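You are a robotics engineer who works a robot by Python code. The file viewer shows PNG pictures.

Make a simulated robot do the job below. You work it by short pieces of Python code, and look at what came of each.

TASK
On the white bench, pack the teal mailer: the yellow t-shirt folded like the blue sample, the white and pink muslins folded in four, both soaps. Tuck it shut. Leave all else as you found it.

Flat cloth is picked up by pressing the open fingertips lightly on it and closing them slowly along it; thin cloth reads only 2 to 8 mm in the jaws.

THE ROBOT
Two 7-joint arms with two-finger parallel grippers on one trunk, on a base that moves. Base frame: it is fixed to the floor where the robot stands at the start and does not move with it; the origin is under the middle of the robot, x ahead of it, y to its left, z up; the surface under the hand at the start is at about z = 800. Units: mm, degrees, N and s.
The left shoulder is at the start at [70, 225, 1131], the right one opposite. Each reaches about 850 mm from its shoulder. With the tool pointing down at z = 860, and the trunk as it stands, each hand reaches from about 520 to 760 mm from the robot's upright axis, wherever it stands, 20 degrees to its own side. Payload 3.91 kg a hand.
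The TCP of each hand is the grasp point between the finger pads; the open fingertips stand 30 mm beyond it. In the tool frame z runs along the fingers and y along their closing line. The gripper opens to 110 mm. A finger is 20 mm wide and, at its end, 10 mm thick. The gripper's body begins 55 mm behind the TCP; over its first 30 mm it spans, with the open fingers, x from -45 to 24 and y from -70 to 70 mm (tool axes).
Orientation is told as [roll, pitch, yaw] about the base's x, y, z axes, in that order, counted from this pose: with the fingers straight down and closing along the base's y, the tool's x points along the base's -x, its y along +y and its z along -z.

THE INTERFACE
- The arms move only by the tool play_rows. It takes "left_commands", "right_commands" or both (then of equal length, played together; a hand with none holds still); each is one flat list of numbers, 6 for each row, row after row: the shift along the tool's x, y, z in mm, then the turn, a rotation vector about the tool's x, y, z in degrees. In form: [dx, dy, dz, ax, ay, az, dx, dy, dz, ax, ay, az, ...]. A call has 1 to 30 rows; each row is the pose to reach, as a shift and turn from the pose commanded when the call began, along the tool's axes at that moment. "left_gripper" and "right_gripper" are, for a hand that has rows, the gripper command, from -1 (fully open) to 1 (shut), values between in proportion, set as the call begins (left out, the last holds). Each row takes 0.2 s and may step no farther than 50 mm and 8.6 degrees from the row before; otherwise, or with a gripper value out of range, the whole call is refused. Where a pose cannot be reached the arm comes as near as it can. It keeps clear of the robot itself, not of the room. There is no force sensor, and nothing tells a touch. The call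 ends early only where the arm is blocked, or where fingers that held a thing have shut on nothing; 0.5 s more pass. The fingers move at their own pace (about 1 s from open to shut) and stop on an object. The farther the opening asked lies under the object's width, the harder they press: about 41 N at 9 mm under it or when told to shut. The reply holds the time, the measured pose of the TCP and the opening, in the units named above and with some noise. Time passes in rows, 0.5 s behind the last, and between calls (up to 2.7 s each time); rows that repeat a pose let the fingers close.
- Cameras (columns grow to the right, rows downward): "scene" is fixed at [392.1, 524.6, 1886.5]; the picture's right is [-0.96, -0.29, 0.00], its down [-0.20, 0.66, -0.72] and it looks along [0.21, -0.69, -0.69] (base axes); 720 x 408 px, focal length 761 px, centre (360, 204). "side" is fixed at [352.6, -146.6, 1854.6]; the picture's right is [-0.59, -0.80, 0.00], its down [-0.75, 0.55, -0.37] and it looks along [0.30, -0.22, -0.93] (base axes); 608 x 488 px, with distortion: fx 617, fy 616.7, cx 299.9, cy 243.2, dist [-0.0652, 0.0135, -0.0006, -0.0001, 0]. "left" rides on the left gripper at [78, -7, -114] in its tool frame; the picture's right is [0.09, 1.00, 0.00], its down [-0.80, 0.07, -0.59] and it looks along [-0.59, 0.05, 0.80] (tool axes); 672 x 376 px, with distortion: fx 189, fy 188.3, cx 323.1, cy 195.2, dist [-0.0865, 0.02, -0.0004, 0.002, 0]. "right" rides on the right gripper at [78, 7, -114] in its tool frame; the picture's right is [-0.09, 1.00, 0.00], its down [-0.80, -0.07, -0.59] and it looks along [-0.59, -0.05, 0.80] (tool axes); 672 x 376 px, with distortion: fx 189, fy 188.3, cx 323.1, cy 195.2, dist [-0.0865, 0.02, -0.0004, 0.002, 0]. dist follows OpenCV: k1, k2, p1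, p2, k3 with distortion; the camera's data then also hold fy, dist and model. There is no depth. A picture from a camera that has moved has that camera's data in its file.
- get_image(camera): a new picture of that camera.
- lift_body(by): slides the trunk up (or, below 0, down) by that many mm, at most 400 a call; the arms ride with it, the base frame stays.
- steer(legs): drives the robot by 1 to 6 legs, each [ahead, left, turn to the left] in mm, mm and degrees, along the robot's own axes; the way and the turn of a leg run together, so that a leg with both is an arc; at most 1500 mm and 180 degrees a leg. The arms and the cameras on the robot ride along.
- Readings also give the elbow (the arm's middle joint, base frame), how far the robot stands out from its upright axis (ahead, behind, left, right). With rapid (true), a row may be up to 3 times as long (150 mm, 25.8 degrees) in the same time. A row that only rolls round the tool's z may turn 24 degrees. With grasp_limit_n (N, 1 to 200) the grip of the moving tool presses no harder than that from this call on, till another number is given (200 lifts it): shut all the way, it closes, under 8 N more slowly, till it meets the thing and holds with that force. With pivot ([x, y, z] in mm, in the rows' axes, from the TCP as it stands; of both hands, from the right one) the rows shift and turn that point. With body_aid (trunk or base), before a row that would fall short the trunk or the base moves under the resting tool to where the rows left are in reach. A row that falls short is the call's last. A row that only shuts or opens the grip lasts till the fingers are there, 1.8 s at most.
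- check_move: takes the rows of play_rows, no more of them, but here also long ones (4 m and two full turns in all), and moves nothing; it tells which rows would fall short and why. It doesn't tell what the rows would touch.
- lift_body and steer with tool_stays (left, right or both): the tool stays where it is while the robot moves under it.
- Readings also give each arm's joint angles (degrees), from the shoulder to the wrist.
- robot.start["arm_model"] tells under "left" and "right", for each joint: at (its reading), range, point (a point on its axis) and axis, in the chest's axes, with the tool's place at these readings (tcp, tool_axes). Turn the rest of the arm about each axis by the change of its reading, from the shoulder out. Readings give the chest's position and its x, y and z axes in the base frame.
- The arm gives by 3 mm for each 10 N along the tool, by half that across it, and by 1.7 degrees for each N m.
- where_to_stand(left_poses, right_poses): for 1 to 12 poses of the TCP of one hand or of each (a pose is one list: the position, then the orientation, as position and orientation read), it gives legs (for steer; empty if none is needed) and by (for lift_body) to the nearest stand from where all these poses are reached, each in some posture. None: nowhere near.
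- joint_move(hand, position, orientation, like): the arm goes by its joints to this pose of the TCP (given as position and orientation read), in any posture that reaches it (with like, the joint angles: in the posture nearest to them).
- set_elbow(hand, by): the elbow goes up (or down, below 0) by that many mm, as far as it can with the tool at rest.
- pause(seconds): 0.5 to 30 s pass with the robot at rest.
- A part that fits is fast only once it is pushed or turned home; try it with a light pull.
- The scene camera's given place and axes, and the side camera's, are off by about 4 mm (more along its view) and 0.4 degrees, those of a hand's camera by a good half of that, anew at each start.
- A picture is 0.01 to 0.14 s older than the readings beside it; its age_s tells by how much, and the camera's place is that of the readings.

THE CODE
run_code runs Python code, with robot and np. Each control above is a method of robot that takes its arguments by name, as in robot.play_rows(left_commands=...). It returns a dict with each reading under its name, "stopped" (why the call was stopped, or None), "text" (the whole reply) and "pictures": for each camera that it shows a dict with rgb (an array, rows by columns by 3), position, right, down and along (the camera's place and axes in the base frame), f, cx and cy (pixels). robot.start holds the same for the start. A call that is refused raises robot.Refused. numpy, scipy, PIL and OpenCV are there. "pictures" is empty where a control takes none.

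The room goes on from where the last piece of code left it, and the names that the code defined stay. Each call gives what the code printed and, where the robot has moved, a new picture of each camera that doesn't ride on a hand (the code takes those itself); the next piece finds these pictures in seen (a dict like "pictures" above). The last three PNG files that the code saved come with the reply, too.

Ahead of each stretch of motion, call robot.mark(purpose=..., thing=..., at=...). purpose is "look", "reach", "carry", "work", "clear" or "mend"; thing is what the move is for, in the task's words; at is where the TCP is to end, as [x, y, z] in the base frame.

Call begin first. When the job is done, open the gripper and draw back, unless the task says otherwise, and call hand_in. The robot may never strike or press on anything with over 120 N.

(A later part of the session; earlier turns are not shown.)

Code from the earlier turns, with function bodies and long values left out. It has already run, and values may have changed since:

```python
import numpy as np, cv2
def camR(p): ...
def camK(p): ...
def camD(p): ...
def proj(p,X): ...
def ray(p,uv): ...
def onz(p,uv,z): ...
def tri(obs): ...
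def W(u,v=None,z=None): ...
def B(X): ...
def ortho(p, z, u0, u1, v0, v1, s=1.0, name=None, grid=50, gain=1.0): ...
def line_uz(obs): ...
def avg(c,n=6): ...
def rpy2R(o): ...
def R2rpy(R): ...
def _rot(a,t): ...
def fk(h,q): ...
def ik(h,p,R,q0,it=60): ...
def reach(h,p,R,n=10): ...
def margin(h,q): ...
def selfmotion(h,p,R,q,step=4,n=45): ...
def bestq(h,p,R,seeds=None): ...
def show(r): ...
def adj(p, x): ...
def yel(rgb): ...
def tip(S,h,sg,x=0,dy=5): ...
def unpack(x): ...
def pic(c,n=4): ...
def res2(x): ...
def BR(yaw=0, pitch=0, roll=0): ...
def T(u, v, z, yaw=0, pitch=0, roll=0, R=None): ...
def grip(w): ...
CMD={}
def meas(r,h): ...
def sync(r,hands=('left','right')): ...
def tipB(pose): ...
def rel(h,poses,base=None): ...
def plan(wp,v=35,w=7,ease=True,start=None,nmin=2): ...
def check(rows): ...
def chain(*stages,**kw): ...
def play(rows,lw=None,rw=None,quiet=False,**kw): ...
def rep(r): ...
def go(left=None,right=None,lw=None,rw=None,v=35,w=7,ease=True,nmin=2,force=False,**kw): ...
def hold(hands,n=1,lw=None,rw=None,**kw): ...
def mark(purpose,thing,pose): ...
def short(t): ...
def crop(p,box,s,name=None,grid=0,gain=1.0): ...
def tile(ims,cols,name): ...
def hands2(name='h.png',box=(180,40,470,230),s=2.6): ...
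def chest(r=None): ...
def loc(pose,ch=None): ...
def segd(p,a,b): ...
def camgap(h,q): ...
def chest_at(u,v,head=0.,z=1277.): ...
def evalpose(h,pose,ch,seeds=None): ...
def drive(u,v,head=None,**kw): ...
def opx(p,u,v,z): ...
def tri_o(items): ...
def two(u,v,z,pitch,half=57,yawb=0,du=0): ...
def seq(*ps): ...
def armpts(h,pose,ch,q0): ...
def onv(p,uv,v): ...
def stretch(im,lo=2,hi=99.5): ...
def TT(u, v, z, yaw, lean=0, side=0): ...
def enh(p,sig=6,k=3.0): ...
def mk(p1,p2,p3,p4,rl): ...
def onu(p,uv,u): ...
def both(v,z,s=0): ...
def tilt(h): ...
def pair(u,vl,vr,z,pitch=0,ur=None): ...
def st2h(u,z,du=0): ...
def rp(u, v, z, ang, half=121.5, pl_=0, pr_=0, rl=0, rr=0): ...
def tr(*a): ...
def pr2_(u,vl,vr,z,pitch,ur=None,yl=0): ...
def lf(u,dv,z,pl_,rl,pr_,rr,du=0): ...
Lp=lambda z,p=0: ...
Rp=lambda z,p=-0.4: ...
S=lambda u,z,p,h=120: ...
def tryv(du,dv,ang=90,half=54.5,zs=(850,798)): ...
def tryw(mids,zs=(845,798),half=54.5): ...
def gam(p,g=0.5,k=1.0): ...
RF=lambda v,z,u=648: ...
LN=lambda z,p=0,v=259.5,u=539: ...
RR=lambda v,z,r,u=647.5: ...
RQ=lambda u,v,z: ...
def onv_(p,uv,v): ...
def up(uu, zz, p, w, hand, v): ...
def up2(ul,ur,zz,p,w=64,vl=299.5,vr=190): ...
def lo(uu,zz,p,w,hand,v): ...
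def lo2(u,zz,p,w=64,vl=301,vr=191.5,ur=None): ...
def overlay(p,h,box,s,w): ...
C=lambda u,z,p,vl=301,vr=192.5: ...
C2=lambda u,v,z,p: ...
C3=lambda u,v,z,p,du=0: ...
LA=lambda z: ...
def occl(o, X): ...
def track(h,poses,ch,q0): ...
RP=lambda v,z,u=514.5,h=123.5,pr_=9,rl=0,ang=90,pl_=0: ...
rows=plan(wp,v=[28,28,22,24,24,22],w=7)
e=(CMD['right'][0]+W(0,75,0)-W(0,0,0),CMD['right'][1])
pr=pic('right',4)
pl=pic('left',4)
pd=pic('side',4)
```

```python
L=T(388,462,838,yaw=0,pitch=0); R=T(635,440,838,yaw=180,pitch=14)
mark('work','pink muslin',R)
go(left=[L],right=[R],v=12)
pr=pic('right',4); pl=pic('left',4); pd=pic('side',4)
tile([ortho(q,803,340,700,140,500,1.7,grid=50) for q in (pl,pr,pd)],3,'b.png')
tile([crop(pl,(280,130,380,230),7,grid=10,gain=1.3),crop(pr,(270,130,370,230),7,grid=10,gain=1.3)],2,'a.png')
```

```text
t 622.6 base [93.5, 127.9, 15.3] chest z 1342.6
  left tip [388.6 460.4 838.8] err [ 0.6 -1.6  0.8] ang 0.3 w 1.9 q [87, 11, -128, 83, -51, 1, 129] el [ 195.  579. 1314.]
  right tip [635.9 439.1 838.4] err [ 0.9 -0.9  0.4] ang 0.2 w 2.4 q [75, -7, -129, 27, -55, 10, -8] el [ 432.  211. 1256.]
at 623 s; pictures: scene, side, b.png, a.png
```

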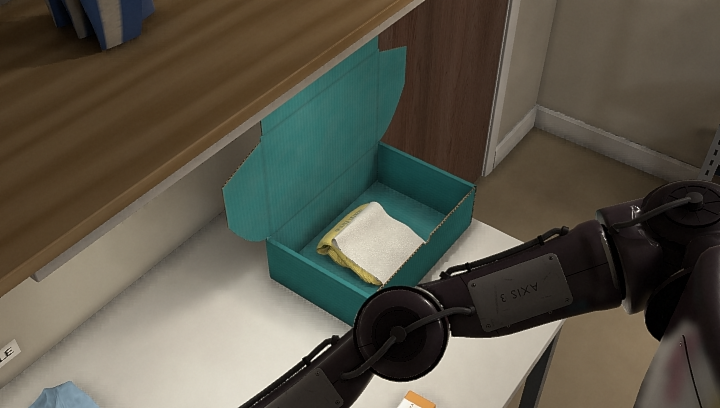

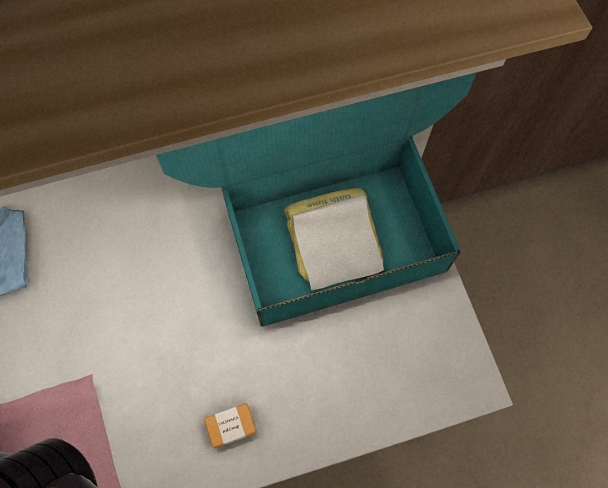

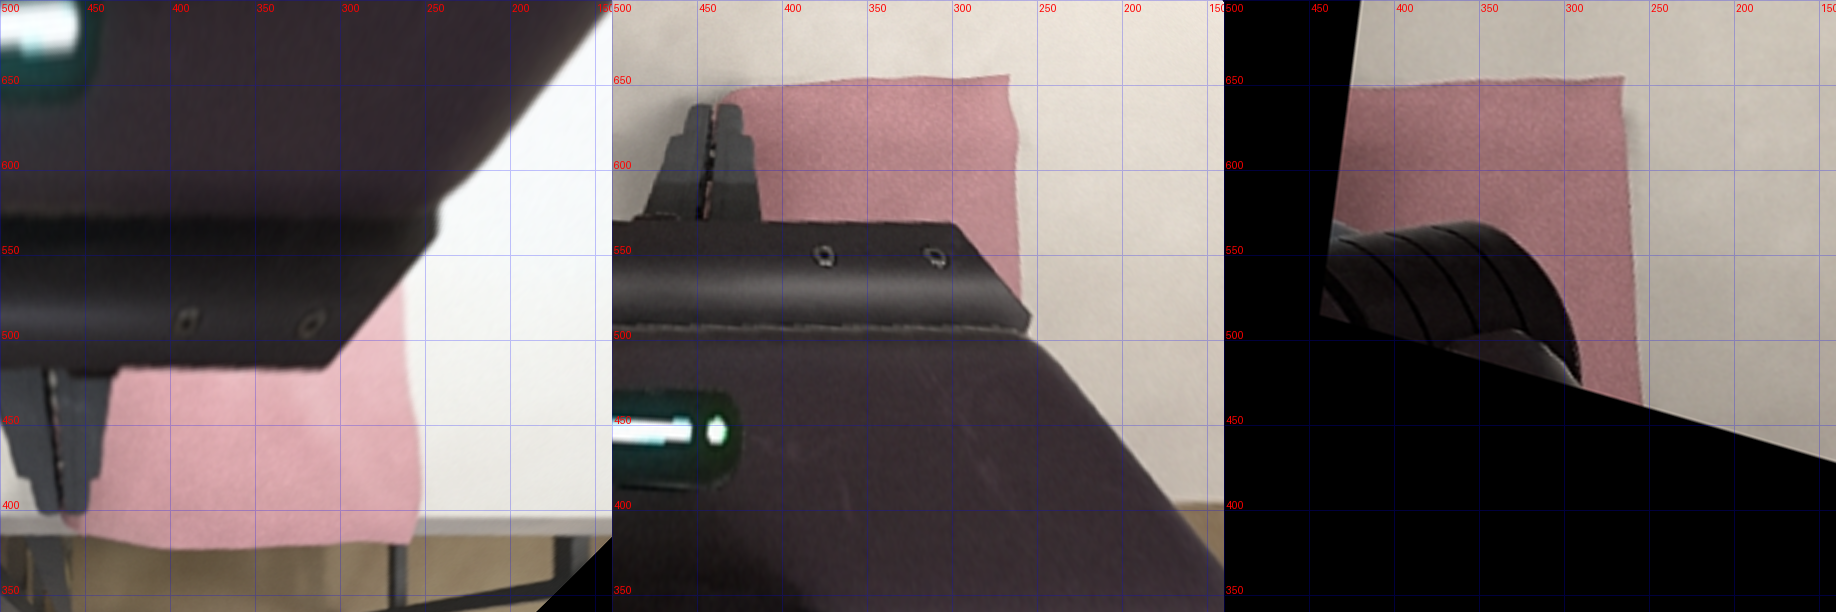

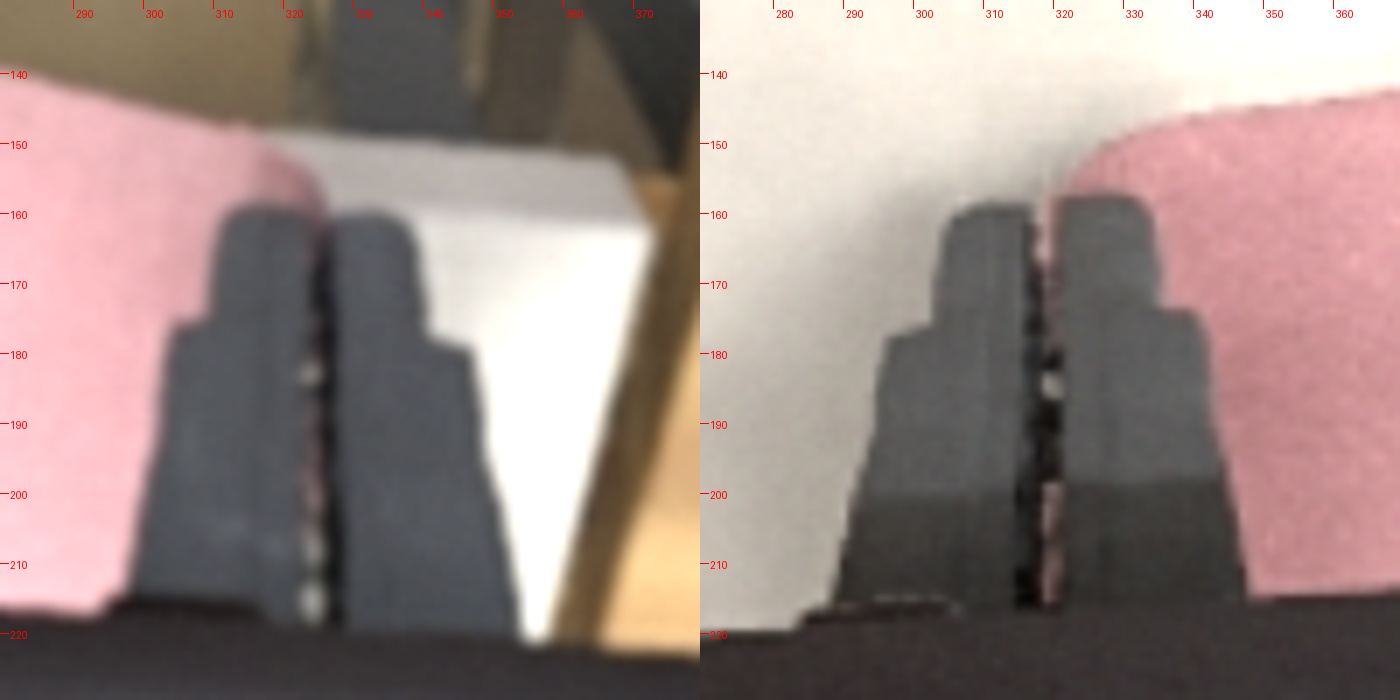

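```python
Ls=[T(389,428,866,yaw=0),T(390,385,872,yaw=0),T(391,345,853,yaw=0),T(392,320,828,yaw=0)]
Rs=[T(636,420,853,yaw=180,pitch=12),T(636,392,857,yaw=180,pitch=10),T(637,365,845,yaw=180,pitch=8),T(638,346,828,yaw=180,pitch=6)]
mark('work','pink muslin',Rs[-1])
go(left=Ls,right=Rs,v=16)
pr=pic('right',4); pl=pic('left',4); pd=pic('side',4)
tile([ortho(enh(q,8,1.5),808,340,700,140,500,1.7,grid=50) for q in (pl,pr,pd)],3,'b.png')
tile([crop(enh(pl,8,1.5),(200,100,440,230),3.8,grid=20),crop(enh(pr,8,1.5),(200,100,440,230),3.8,grid=20)],2,'a.png')
```

```text
t 626.1 base [93.5, 127.8, 15.3] chest z 1342.1
  left tip [392.8 318.2 828.6] err [ 0.8 -1.8  0.6] ang 0.2 w 1.9 q [79, -5, -121, 80, -58, -6, 141] el [ 238.  506. 1276.]
  right tip [638.8 345.1 828.6] err [ 0.8 -0.9  0.6] ang 0.2 w 2.4 q [80, 14, -124, 53, -53, 7, -9] el [ 500.  124. 1281.]
at 626 s; pictures: scene, side, b.png, a.png
```

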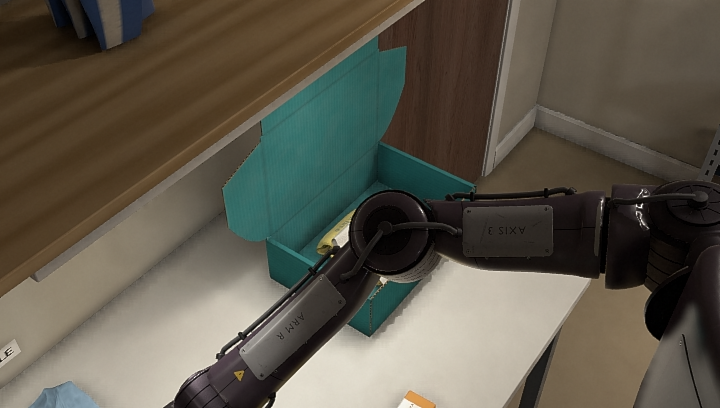

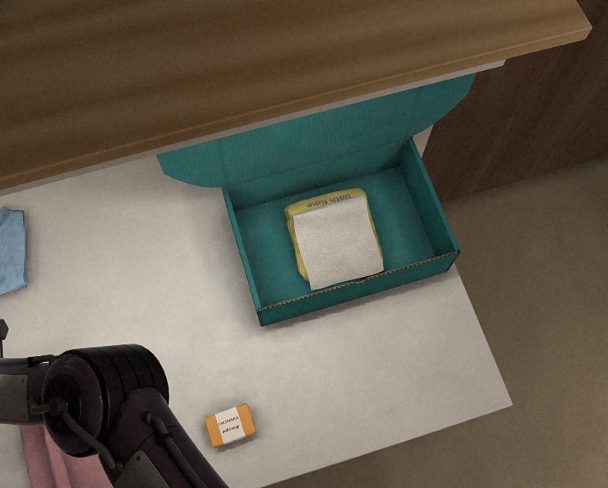

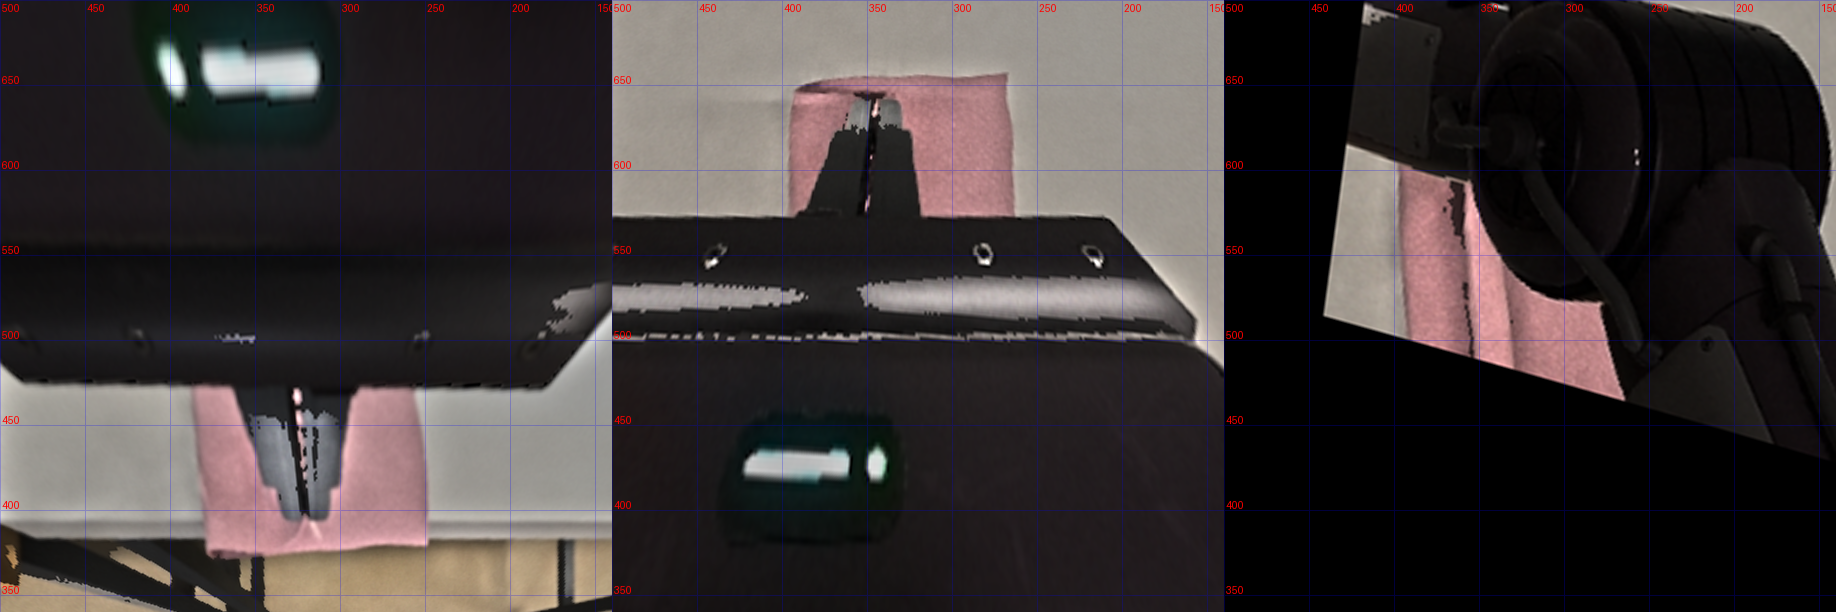

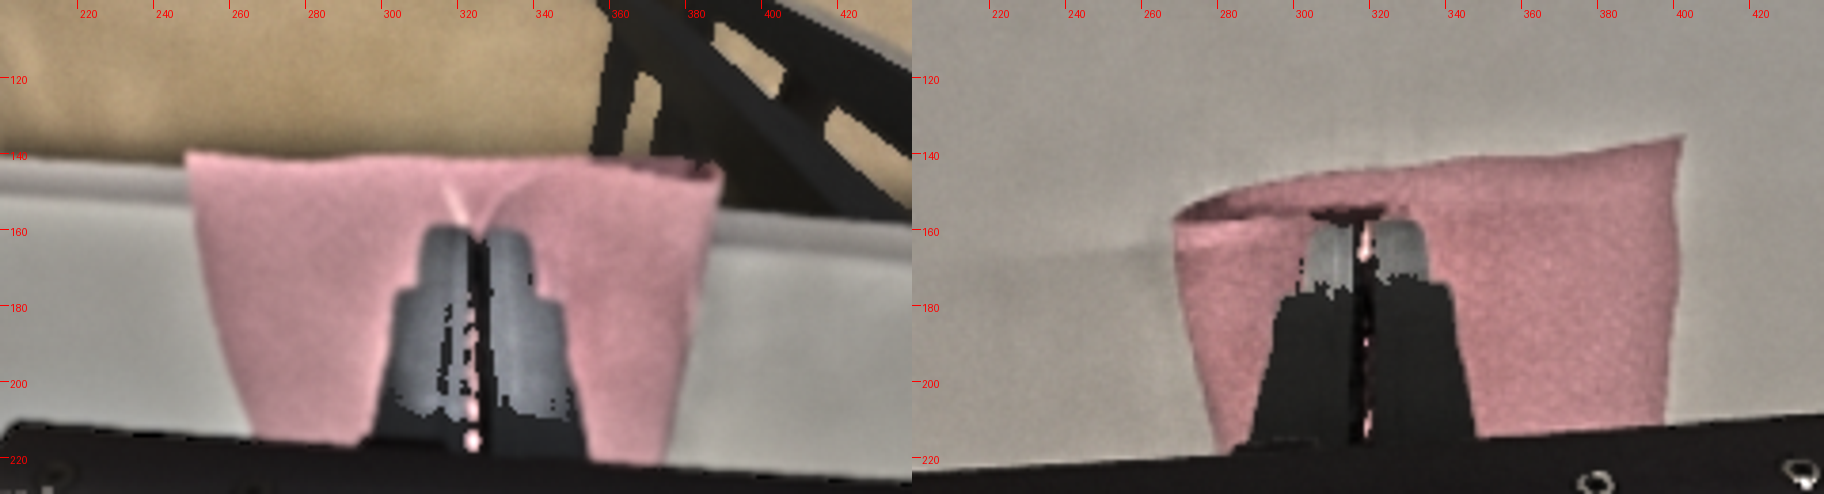

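```python
mark('clear','pink muslin',CMD['right'])
hold(['left','right'],3,lw=64,rw=64)
pr=pic('right',4); pl=pic('left',4); pd=pic('side',4)
tile([ortho(enh(q,8,1.5),808,340,700,140,500,1.7,grid=50) for q in (pl,pr,pd)],3,'b.png')
tile([crop(pl,(200,100,440,230),3.8,grid=20,gain=1.2),crop(pr,(200,100,440,230),3.8,grid=20,gain=1.2)],2,'a.png')
```

```text
t 628.7 base [93.5, 127.9, 15.3] chest z 1342.1
  left tip [392.2 318.4 827.7] err [ 0.2 -1.6 -0.3] ang 0.4 w 63.6 q [79, -5, -121, 79, -58, -6, 141] el [ 237.  506. 1275.]
  right tip [638.5 345.1 827.9] err [ 0.5 -0.9 -0.1] ang 0.3 w 64.3 q [80, 14, -124, 52, -53, 7, -10] el [ 500.  124. 1280.]
at 629 s; pictures: scene, side, b.png, a.png
```

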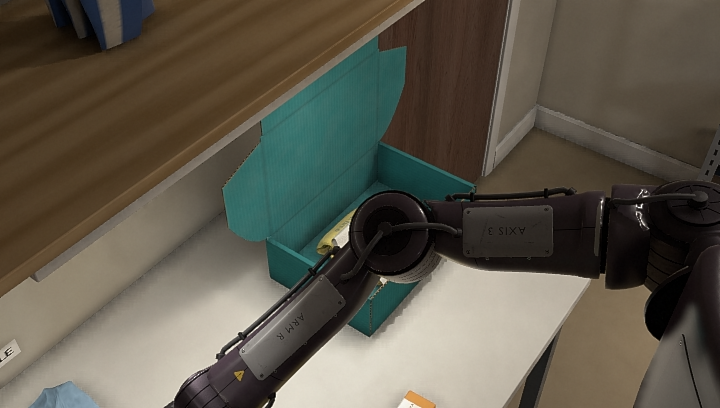

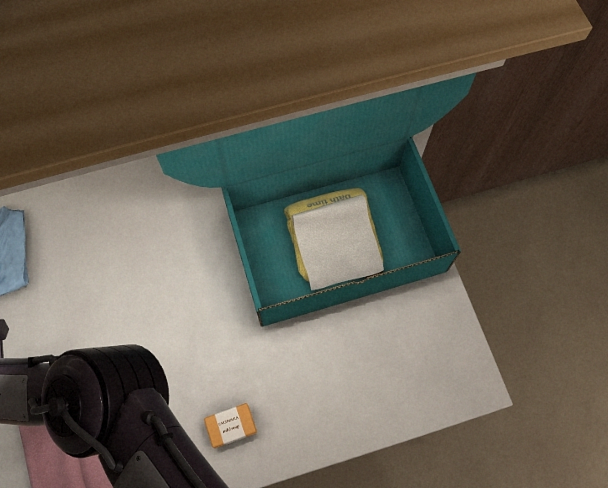

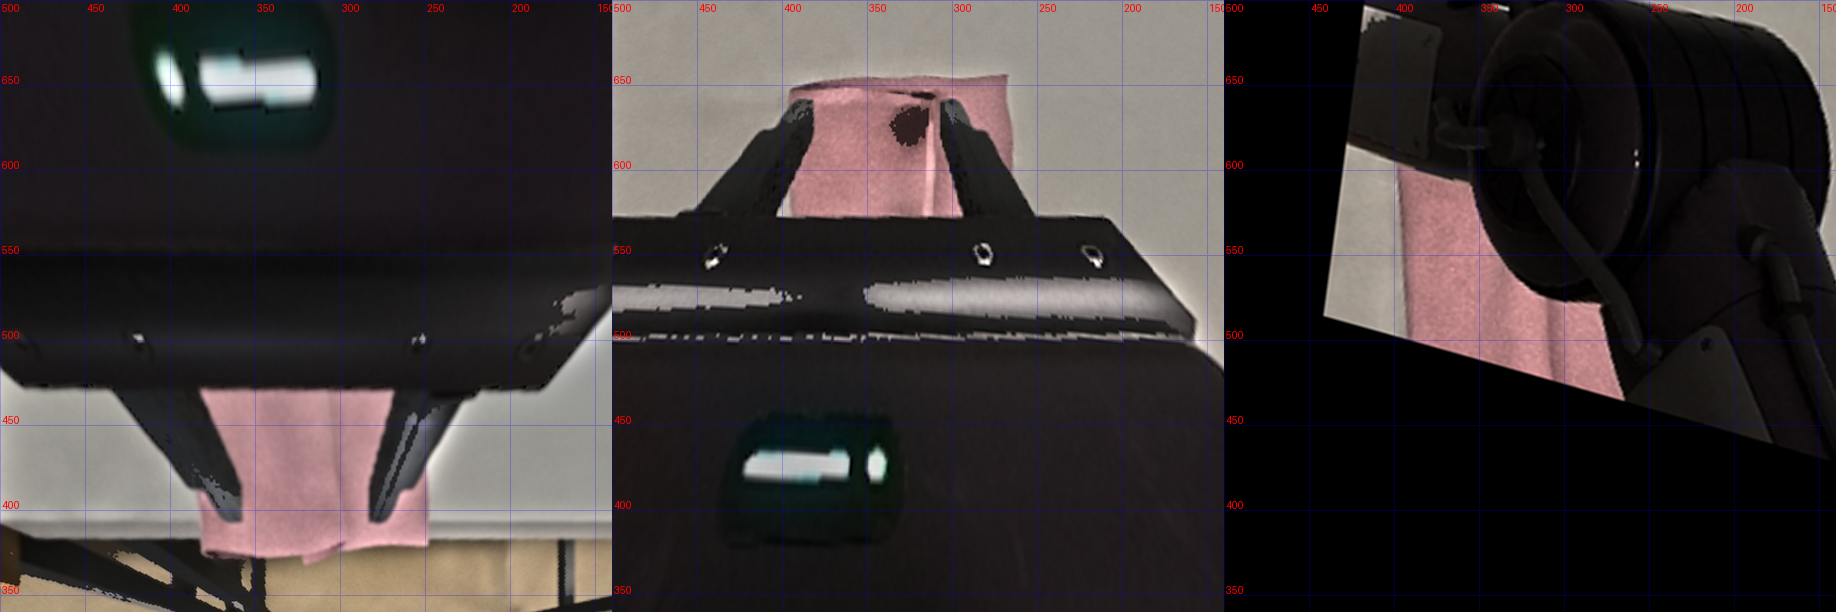

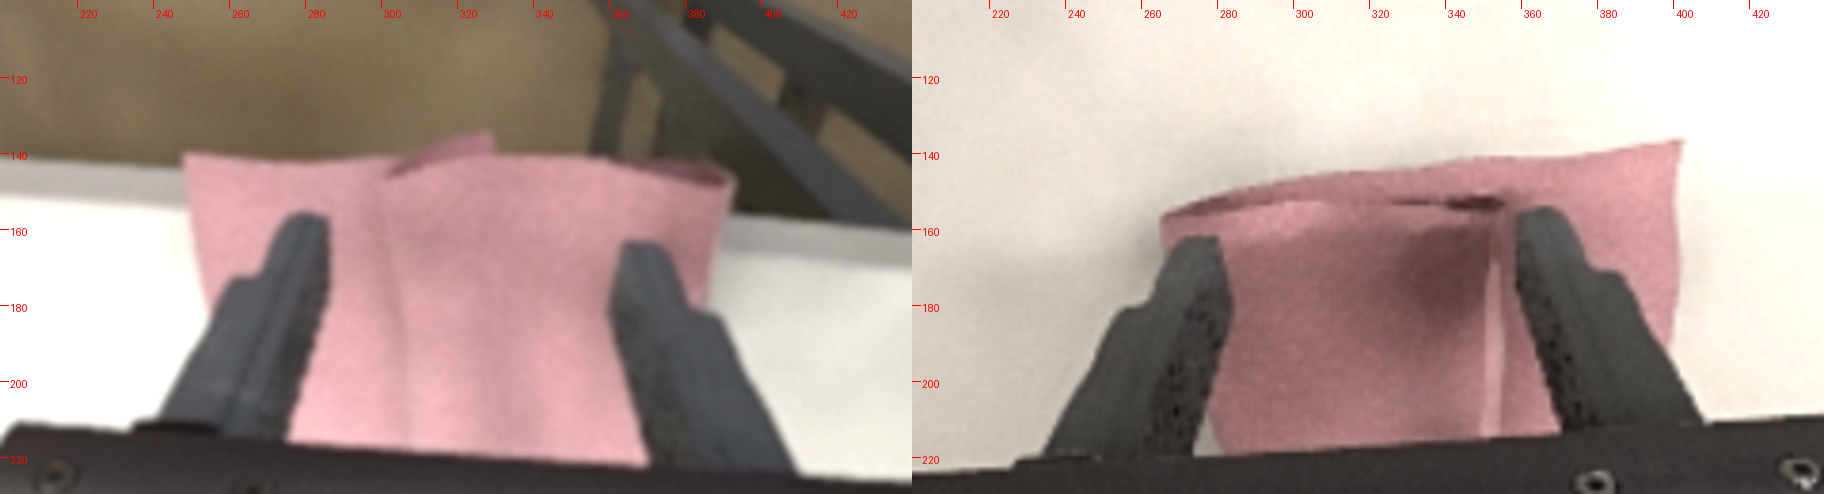

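```python
pr=pic('right',10); pl=pic('left',10); pd=pic('side',10)
tile([crop(enh(pl,6,2.5),(240,125,400,225),6,grid=10),crop(pr,(250,125,410,225),6,grid=10,gain=1.1),crop(enh(pd,6,2.5),(0,410,130,488),7,grid=10)],2,'a.png')
def onu_(p,uv,u):
    o=B(p['position']); d=B(onz(p,uv,700))-o; t=(u-o[0])/d[0]; return o+t*d
print(B(pr['position']).round(),B(pl['position']).round())
for uv in ((353,159),(353,156),(345,155),(330,153),(305,153),(266,157),(357,152)):
    print(uv,[onu_(pr,uv,u).round().tolist() for u in (644,648,652)])
for uv in ((299,146),(329,135),(329,141),(392,147),(248,140)):
    print(uv,[B(onz(pl,uv,z)).round().tolist() for z in (800,806,812)])
```

```text
[701. 333. 978.] [314. 311. 973.]
(353, 159) [[644.0, 314.0, 825.0], [648.0, 315.0, 836.0], [652.0, 317.0, 846.0]]
(353, 156) [[644.0, 313.0, 817.0], [648.0, 315.0, 829.0], [652.0, 316.0, 840.0]]
(345, 155) [[644.0, 320.0, 813.0], [648.0, 321.0, 825.0], [652.0, 322.0, 836.0]]
(330, 153) [[644.0, 333.0, 804.0], [648.0, 333.0, 816.0], [652.0, 333.0, 828.0]]
(305, 153) [[644.0, 358.0, 797.0], [648.0, 356.0, 810.0], [652.0, 354.0, 822.0]]
(266, 157) [[644.0, 397.0, 798.0], [648.0, 393.0, 811.0], [652.0, 388.0, 824.0]]
(357, 152) [[644.0, 308.0, 807.0], [648.0, 310.0, 819.0], [652.0, 312.0, 831.0]]
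(299, 146) [[385.0, 294.0, 800.0], [382.0, 295.0, 806.0], [380.0, 295.0, 812.0]]
(329, 135) [[371.0, 322.0, 800.0], [369.0, 321.0, 806.0], [367.0, 321.0, 812.0]]
(329, 141) [[377.0, 322.0, 800.0], [375.0, 322.0, 806.0], [373.0, 322.0, 812.0]]
(392, 147) [[377.0, 384.0, 800.0], [375.0, 381.0, 806.0], [373.0, 379.0, 812.0]]
(248, 140) [[382.0, 245.0, 800.0], [380.0, 248.0, 806.0], [377.0, 250.0, 812.0]]
at 629 s; pictures: a.png
```

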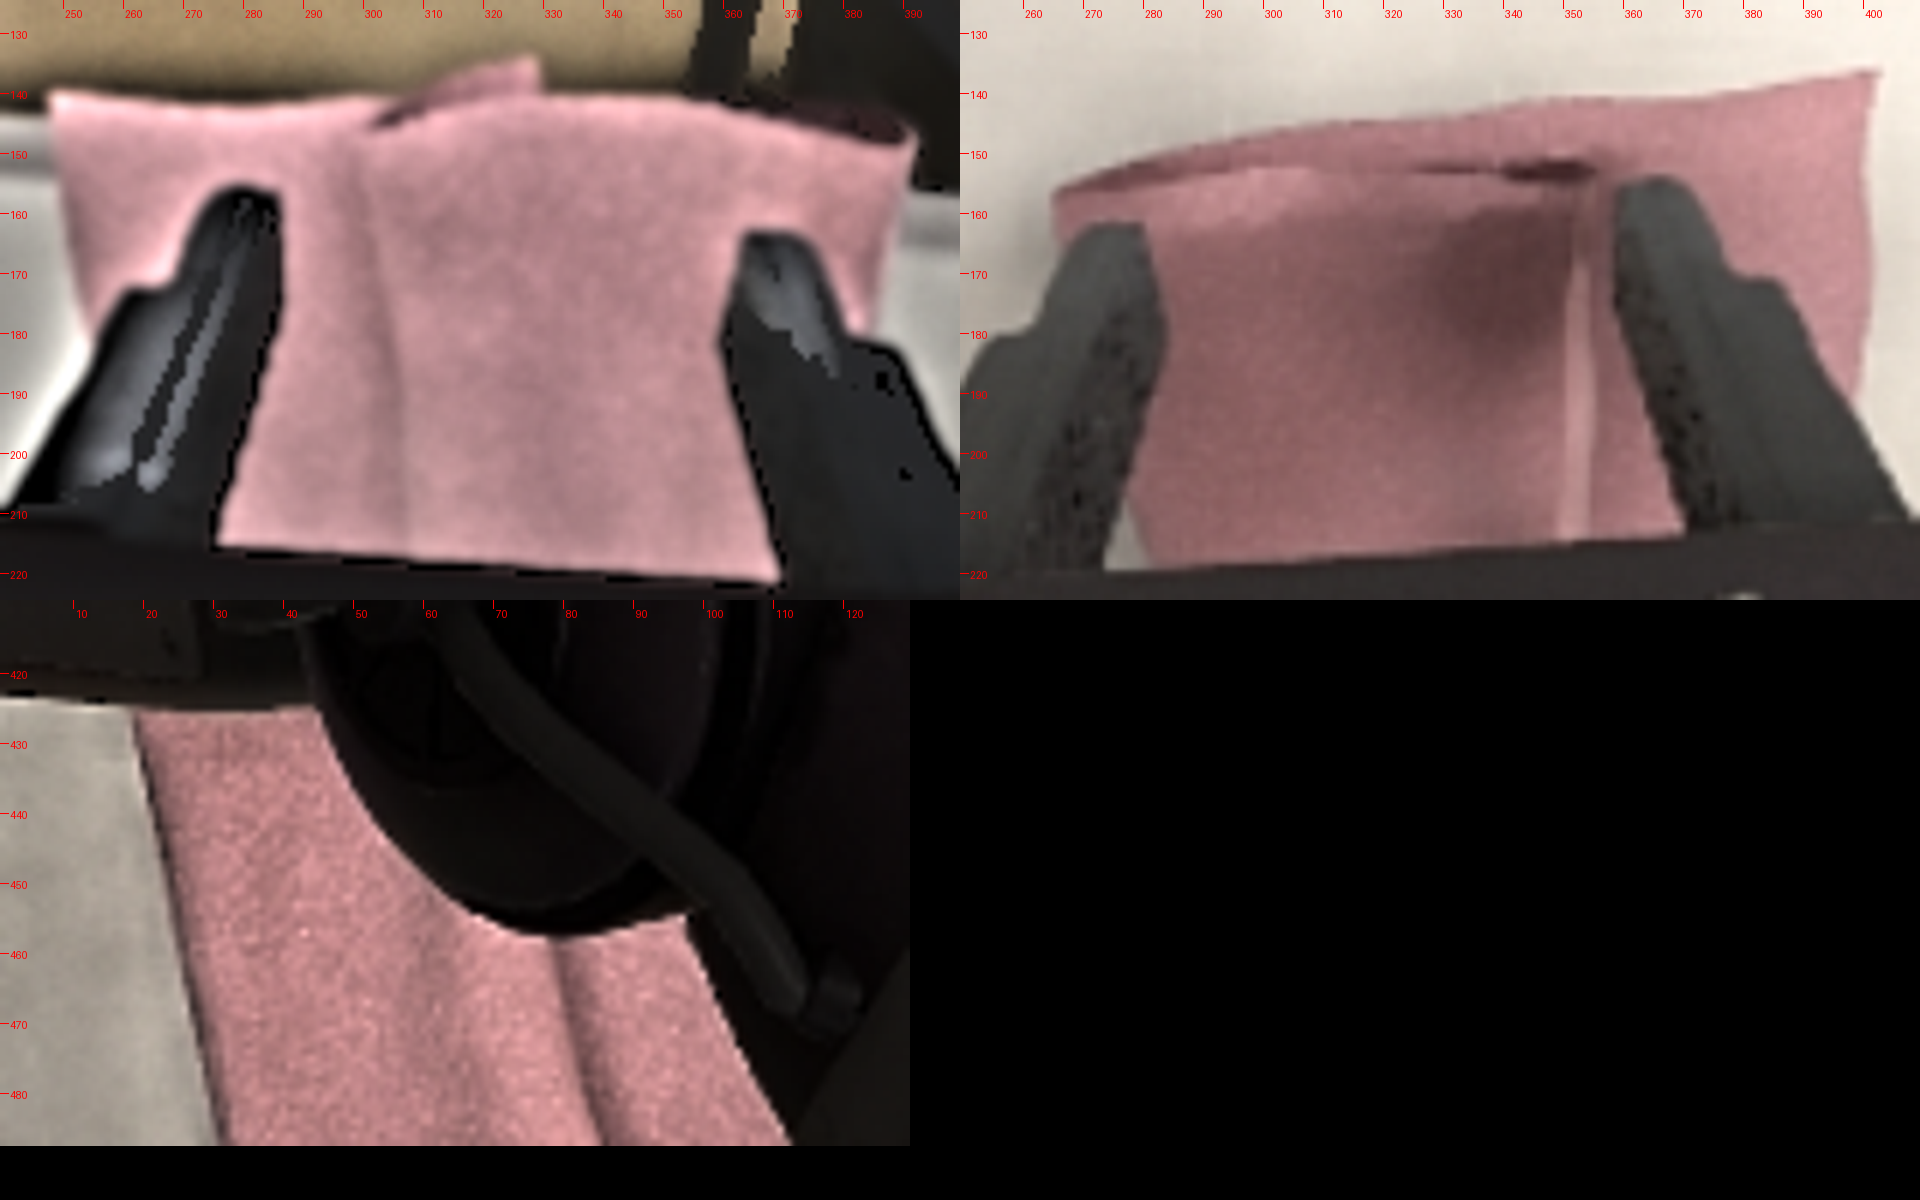

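```python
Lg=T(412,339.5,799.5,yaw=0); Rg=T(631,352,799.5,yaw=180)
mark('mend','pink muslin',Rg)
go(left=[T(398,324,842,yaw=0)],right=[T(637,343,848,yaw=180,pitch=4)],v=20,quiet=True)
go(left=[T(410,337,838,yaw=0),T(412,339.5,826,yaw=0)],right=[T(633,350,848,yaw=180,pitch=1),T(631,352,834,yaw=180)],lw=34,rw=34,v=10,nmin=4)
pr=pic('right',8); pl=pic('left',8); pd=pic('side',4)
tile([crop(enh(pl,6,2.5),(220,115,400,225),5,grid=10),crop(pr,(250,115,430,225),5,grid=10,gain=1.1)],2,'a.png')
tile([ortho(enh(q,8,1.5),808,340,700,140,500,1.7,grid=50) for q in (pl,pr,pd)],3,'b.png')
```

```text
t 631.1 base [93.5, 127.9, 15.3] chest z 1342.1
  left tip [412.  338.1 825.7] err [-0.  -1.4 -0.3] ang 0.1 w 38.6 q [79, -4, -121, 75, -58, -4, 137] el [ 236.  508. 1274.]
  right tip [631.3 350.8 834.2] err [ 0.3 -1.2  0.2] ang 0.1 w 39.3 q [80, 12, -123, 46, -56, 15, -13] el [ 494.  135. 1277.]
at 631 s; pictures: scene, side, a.png, b.png
```

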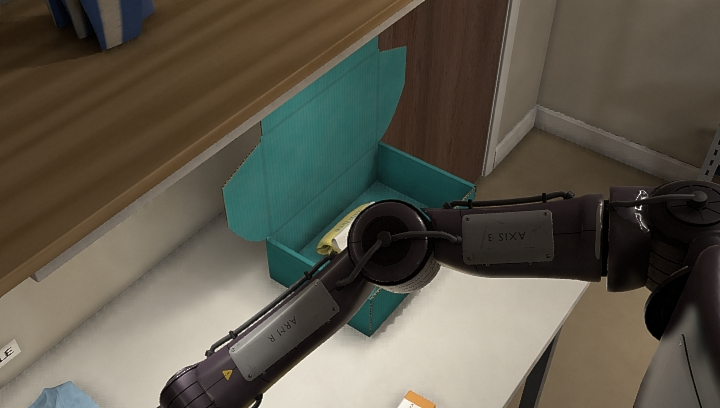

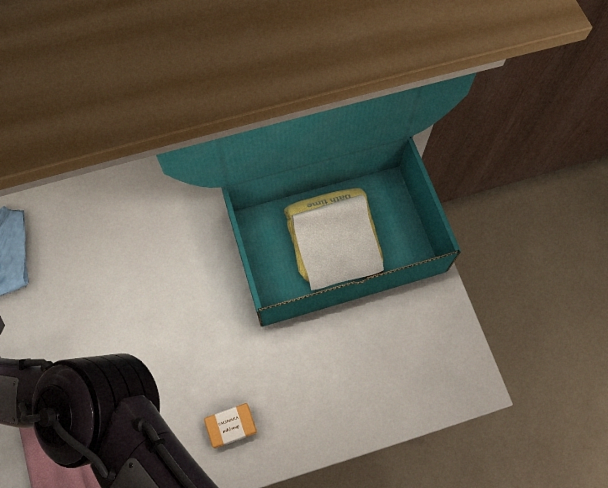

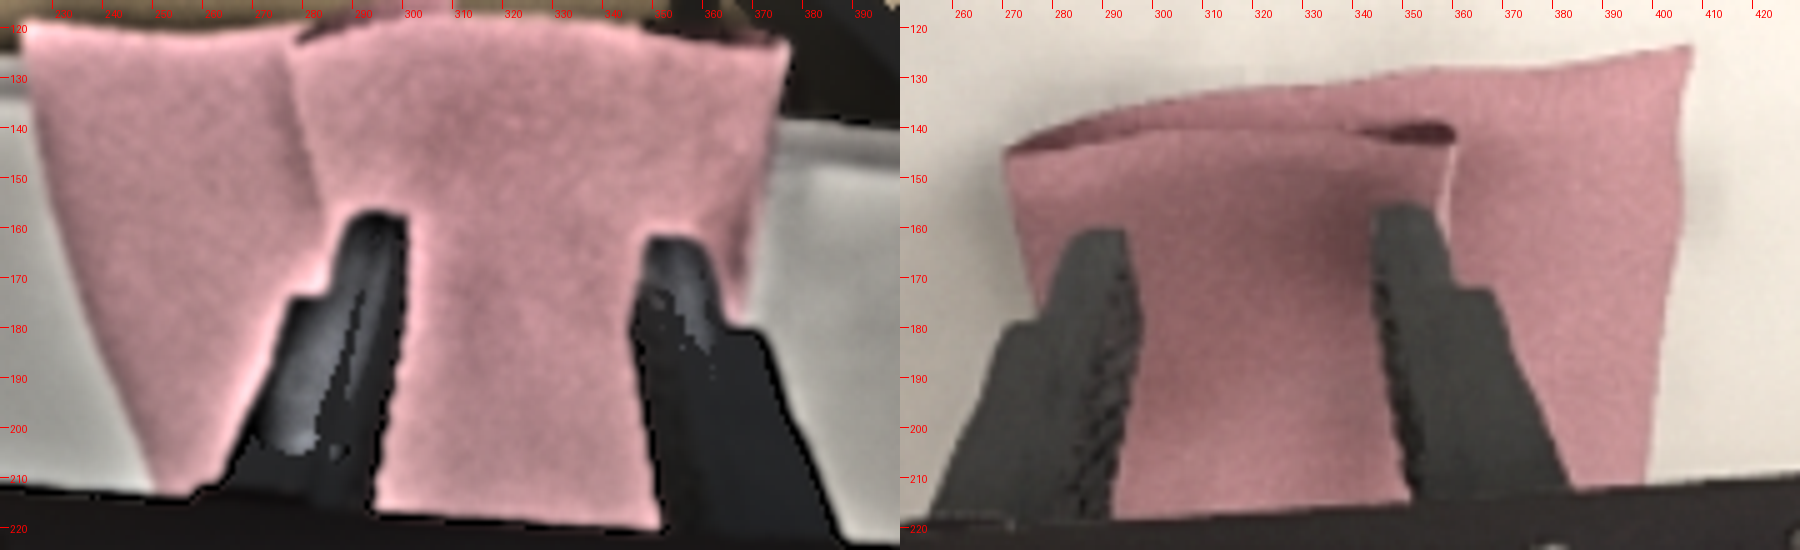

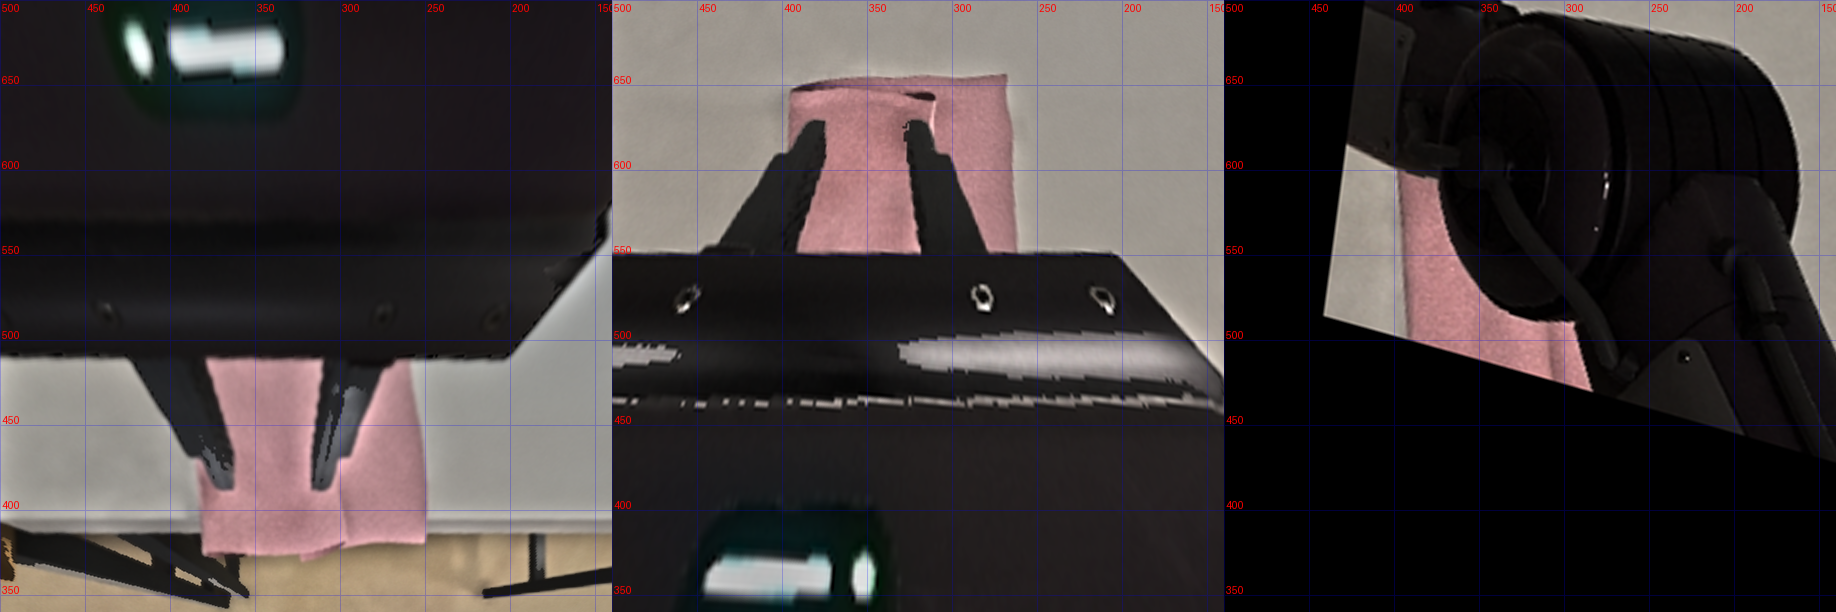

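```python
pr=pic('right',24)
q=dict(pr); g=pr['rgb'].astype(float); q['rgb']=np.clip((g-np.array([120,70,75]))*2.6,0,255).astype(np.uint8)
tile([crop(enh(pr,3,5),(265,118,385,162),13,grid=10),crop(q,(265,118,385,162),13,grid=10)],1,'a.png')
for x in (271,300,320,330,338,361): print(x,B(onz(pr,(x,140),806)).round())
```

```text
271 [651. 393. 806.]
300 [648. 366. 806.]
320 [647. 347. 806.]
330 [646. 338. 806.]
338 [645. 331. 806.]
361 [643. 309. 806.]
at 631 s; pictures: a.png
```

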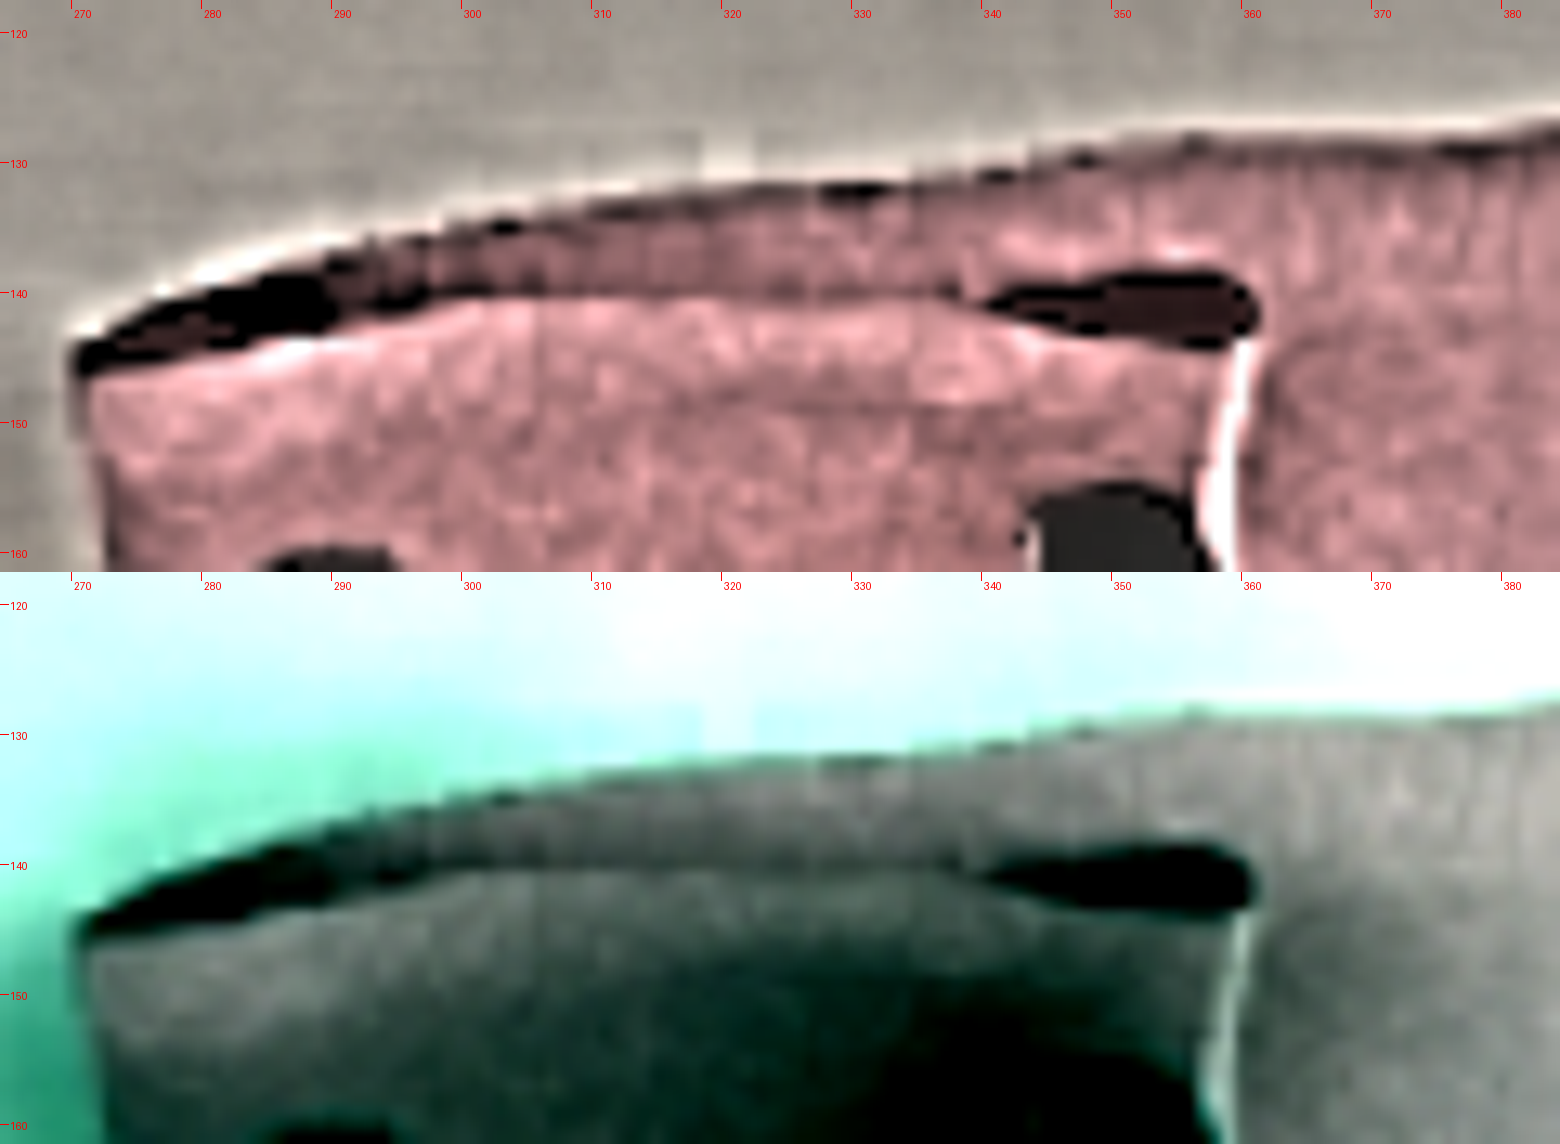

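```python
Lg=T(412,340,799.5,yaw=0); Rg=T(631,359,799.5,yaw=180)
mark('mend','pink muslin',Rg)
go(left=[T(412,340,815,yaw=0),Lg],right=[T(631,358.5,818,yaw=180),Rg],rw=43,v=10)
hold(['left','right'],8,lw=0,rw=0,grasp_limit_n=7)
pr=pic('right',6); pl=pic('left',6)
tile([crop(enh(pl,6,2),(220,105,400,225),5,grid=10),crop(enh(pr,6,2),(250,105,430,225),5,grid=10)],2,'a.png')
```

```text
t 632.8 base [93.5, 127.9, 15.3] chest z 1342.0
  left tip [412.5 338.  801.8] err [ 0.5 -2.   2.3] ang 0.2 w 33.7 q [74, -5, -120, 69, -58, -5, 133] el [ 232.  500. 1252.]
  right tip [632.3 359.2 802.4] err [1.3 0.2 2.9] ang 0.1 w 43.4 q [74, 5, -126, 33, -54, 20, -15] el [ 469.  162. 1246.]
t 637.5 base [93.5, 127.8, 15.3] chest z 1341.8
  left tip [412.5 337.8 801.8] err [ 0.5 -2.2  2.3] ang 0.4 w 0.0 q [74, -5, -120, 70, -58, -5, 132] el [ 232.  502. 1251.]
  right tip [632.3 359.  802.4] err [1.3 0.  2.9] ang 0.3 w 2.4 q [74, 5, -126, 33, -54, 19, -15] el [ 470.  160. 1247.]
at 638 s; pictures: scene, side, a.png
```

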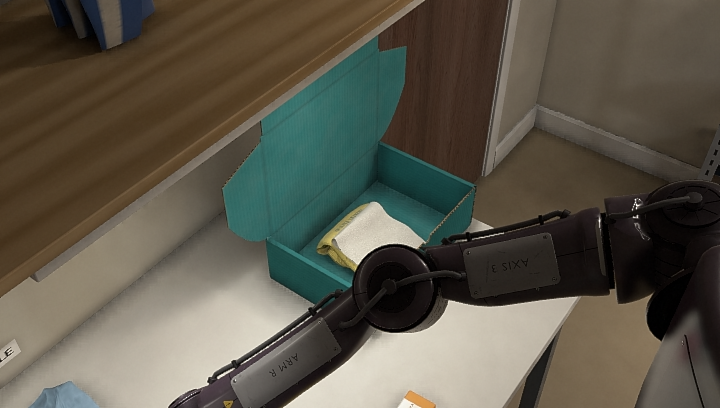

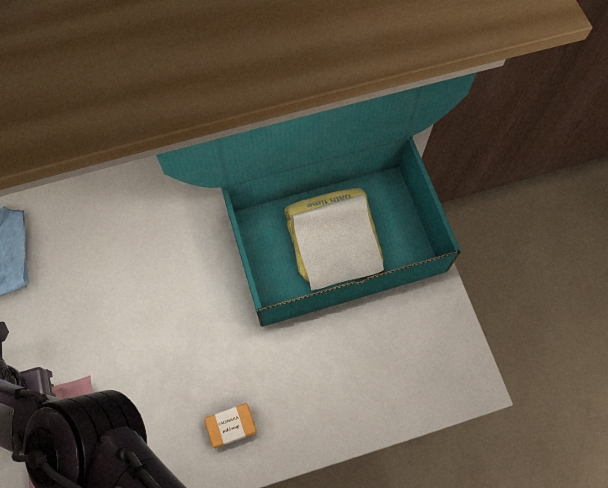

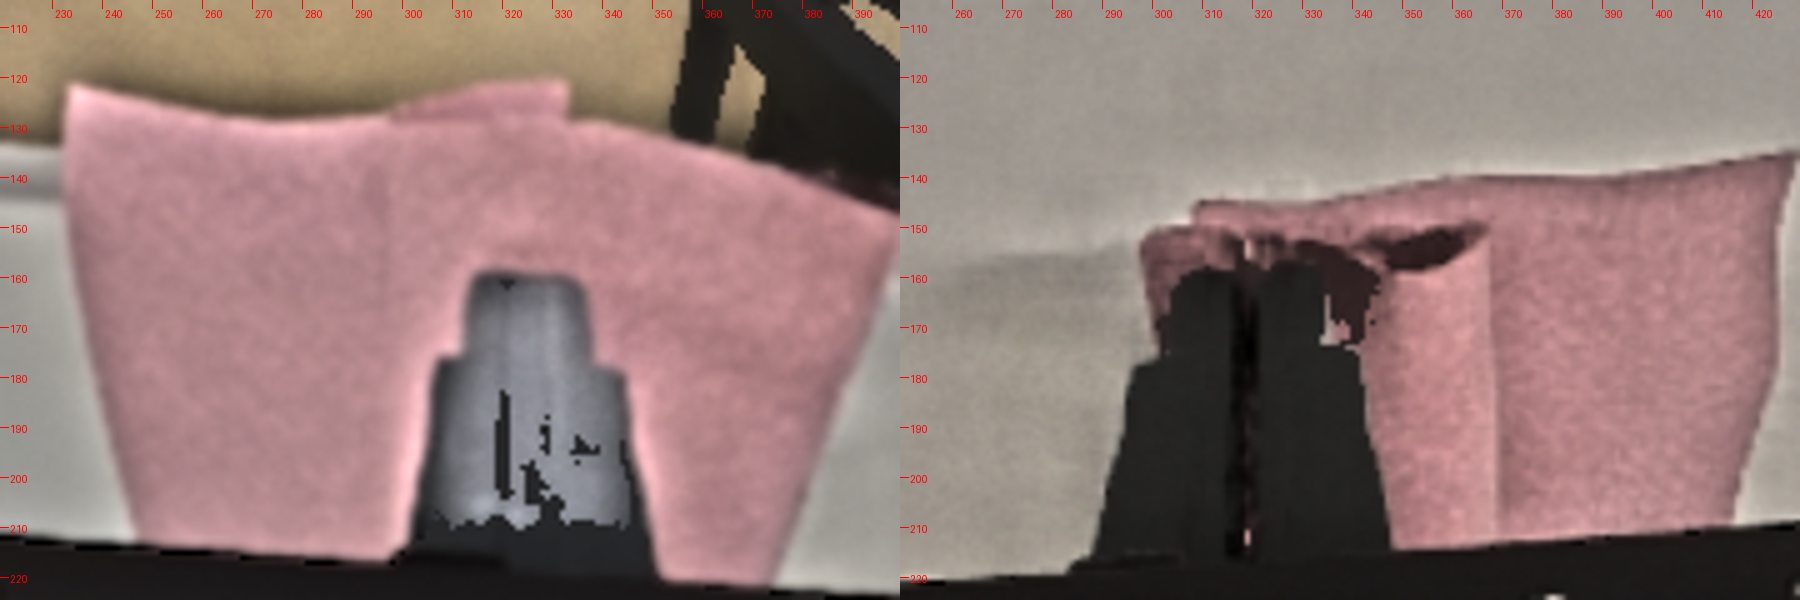

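```python
pl=pic('left',12); pr=pic('right',8); pd=pic('side',4)
tile([ortho(enh(pl,6,2.5),804,350,500,220,430,4.4,grid=20),ortho(enh(pr,6,1.5),804,530,680,220,430,4.4,grid=20)],2,'b.png')
```

```text
at 638 s; pictures: b.png
```

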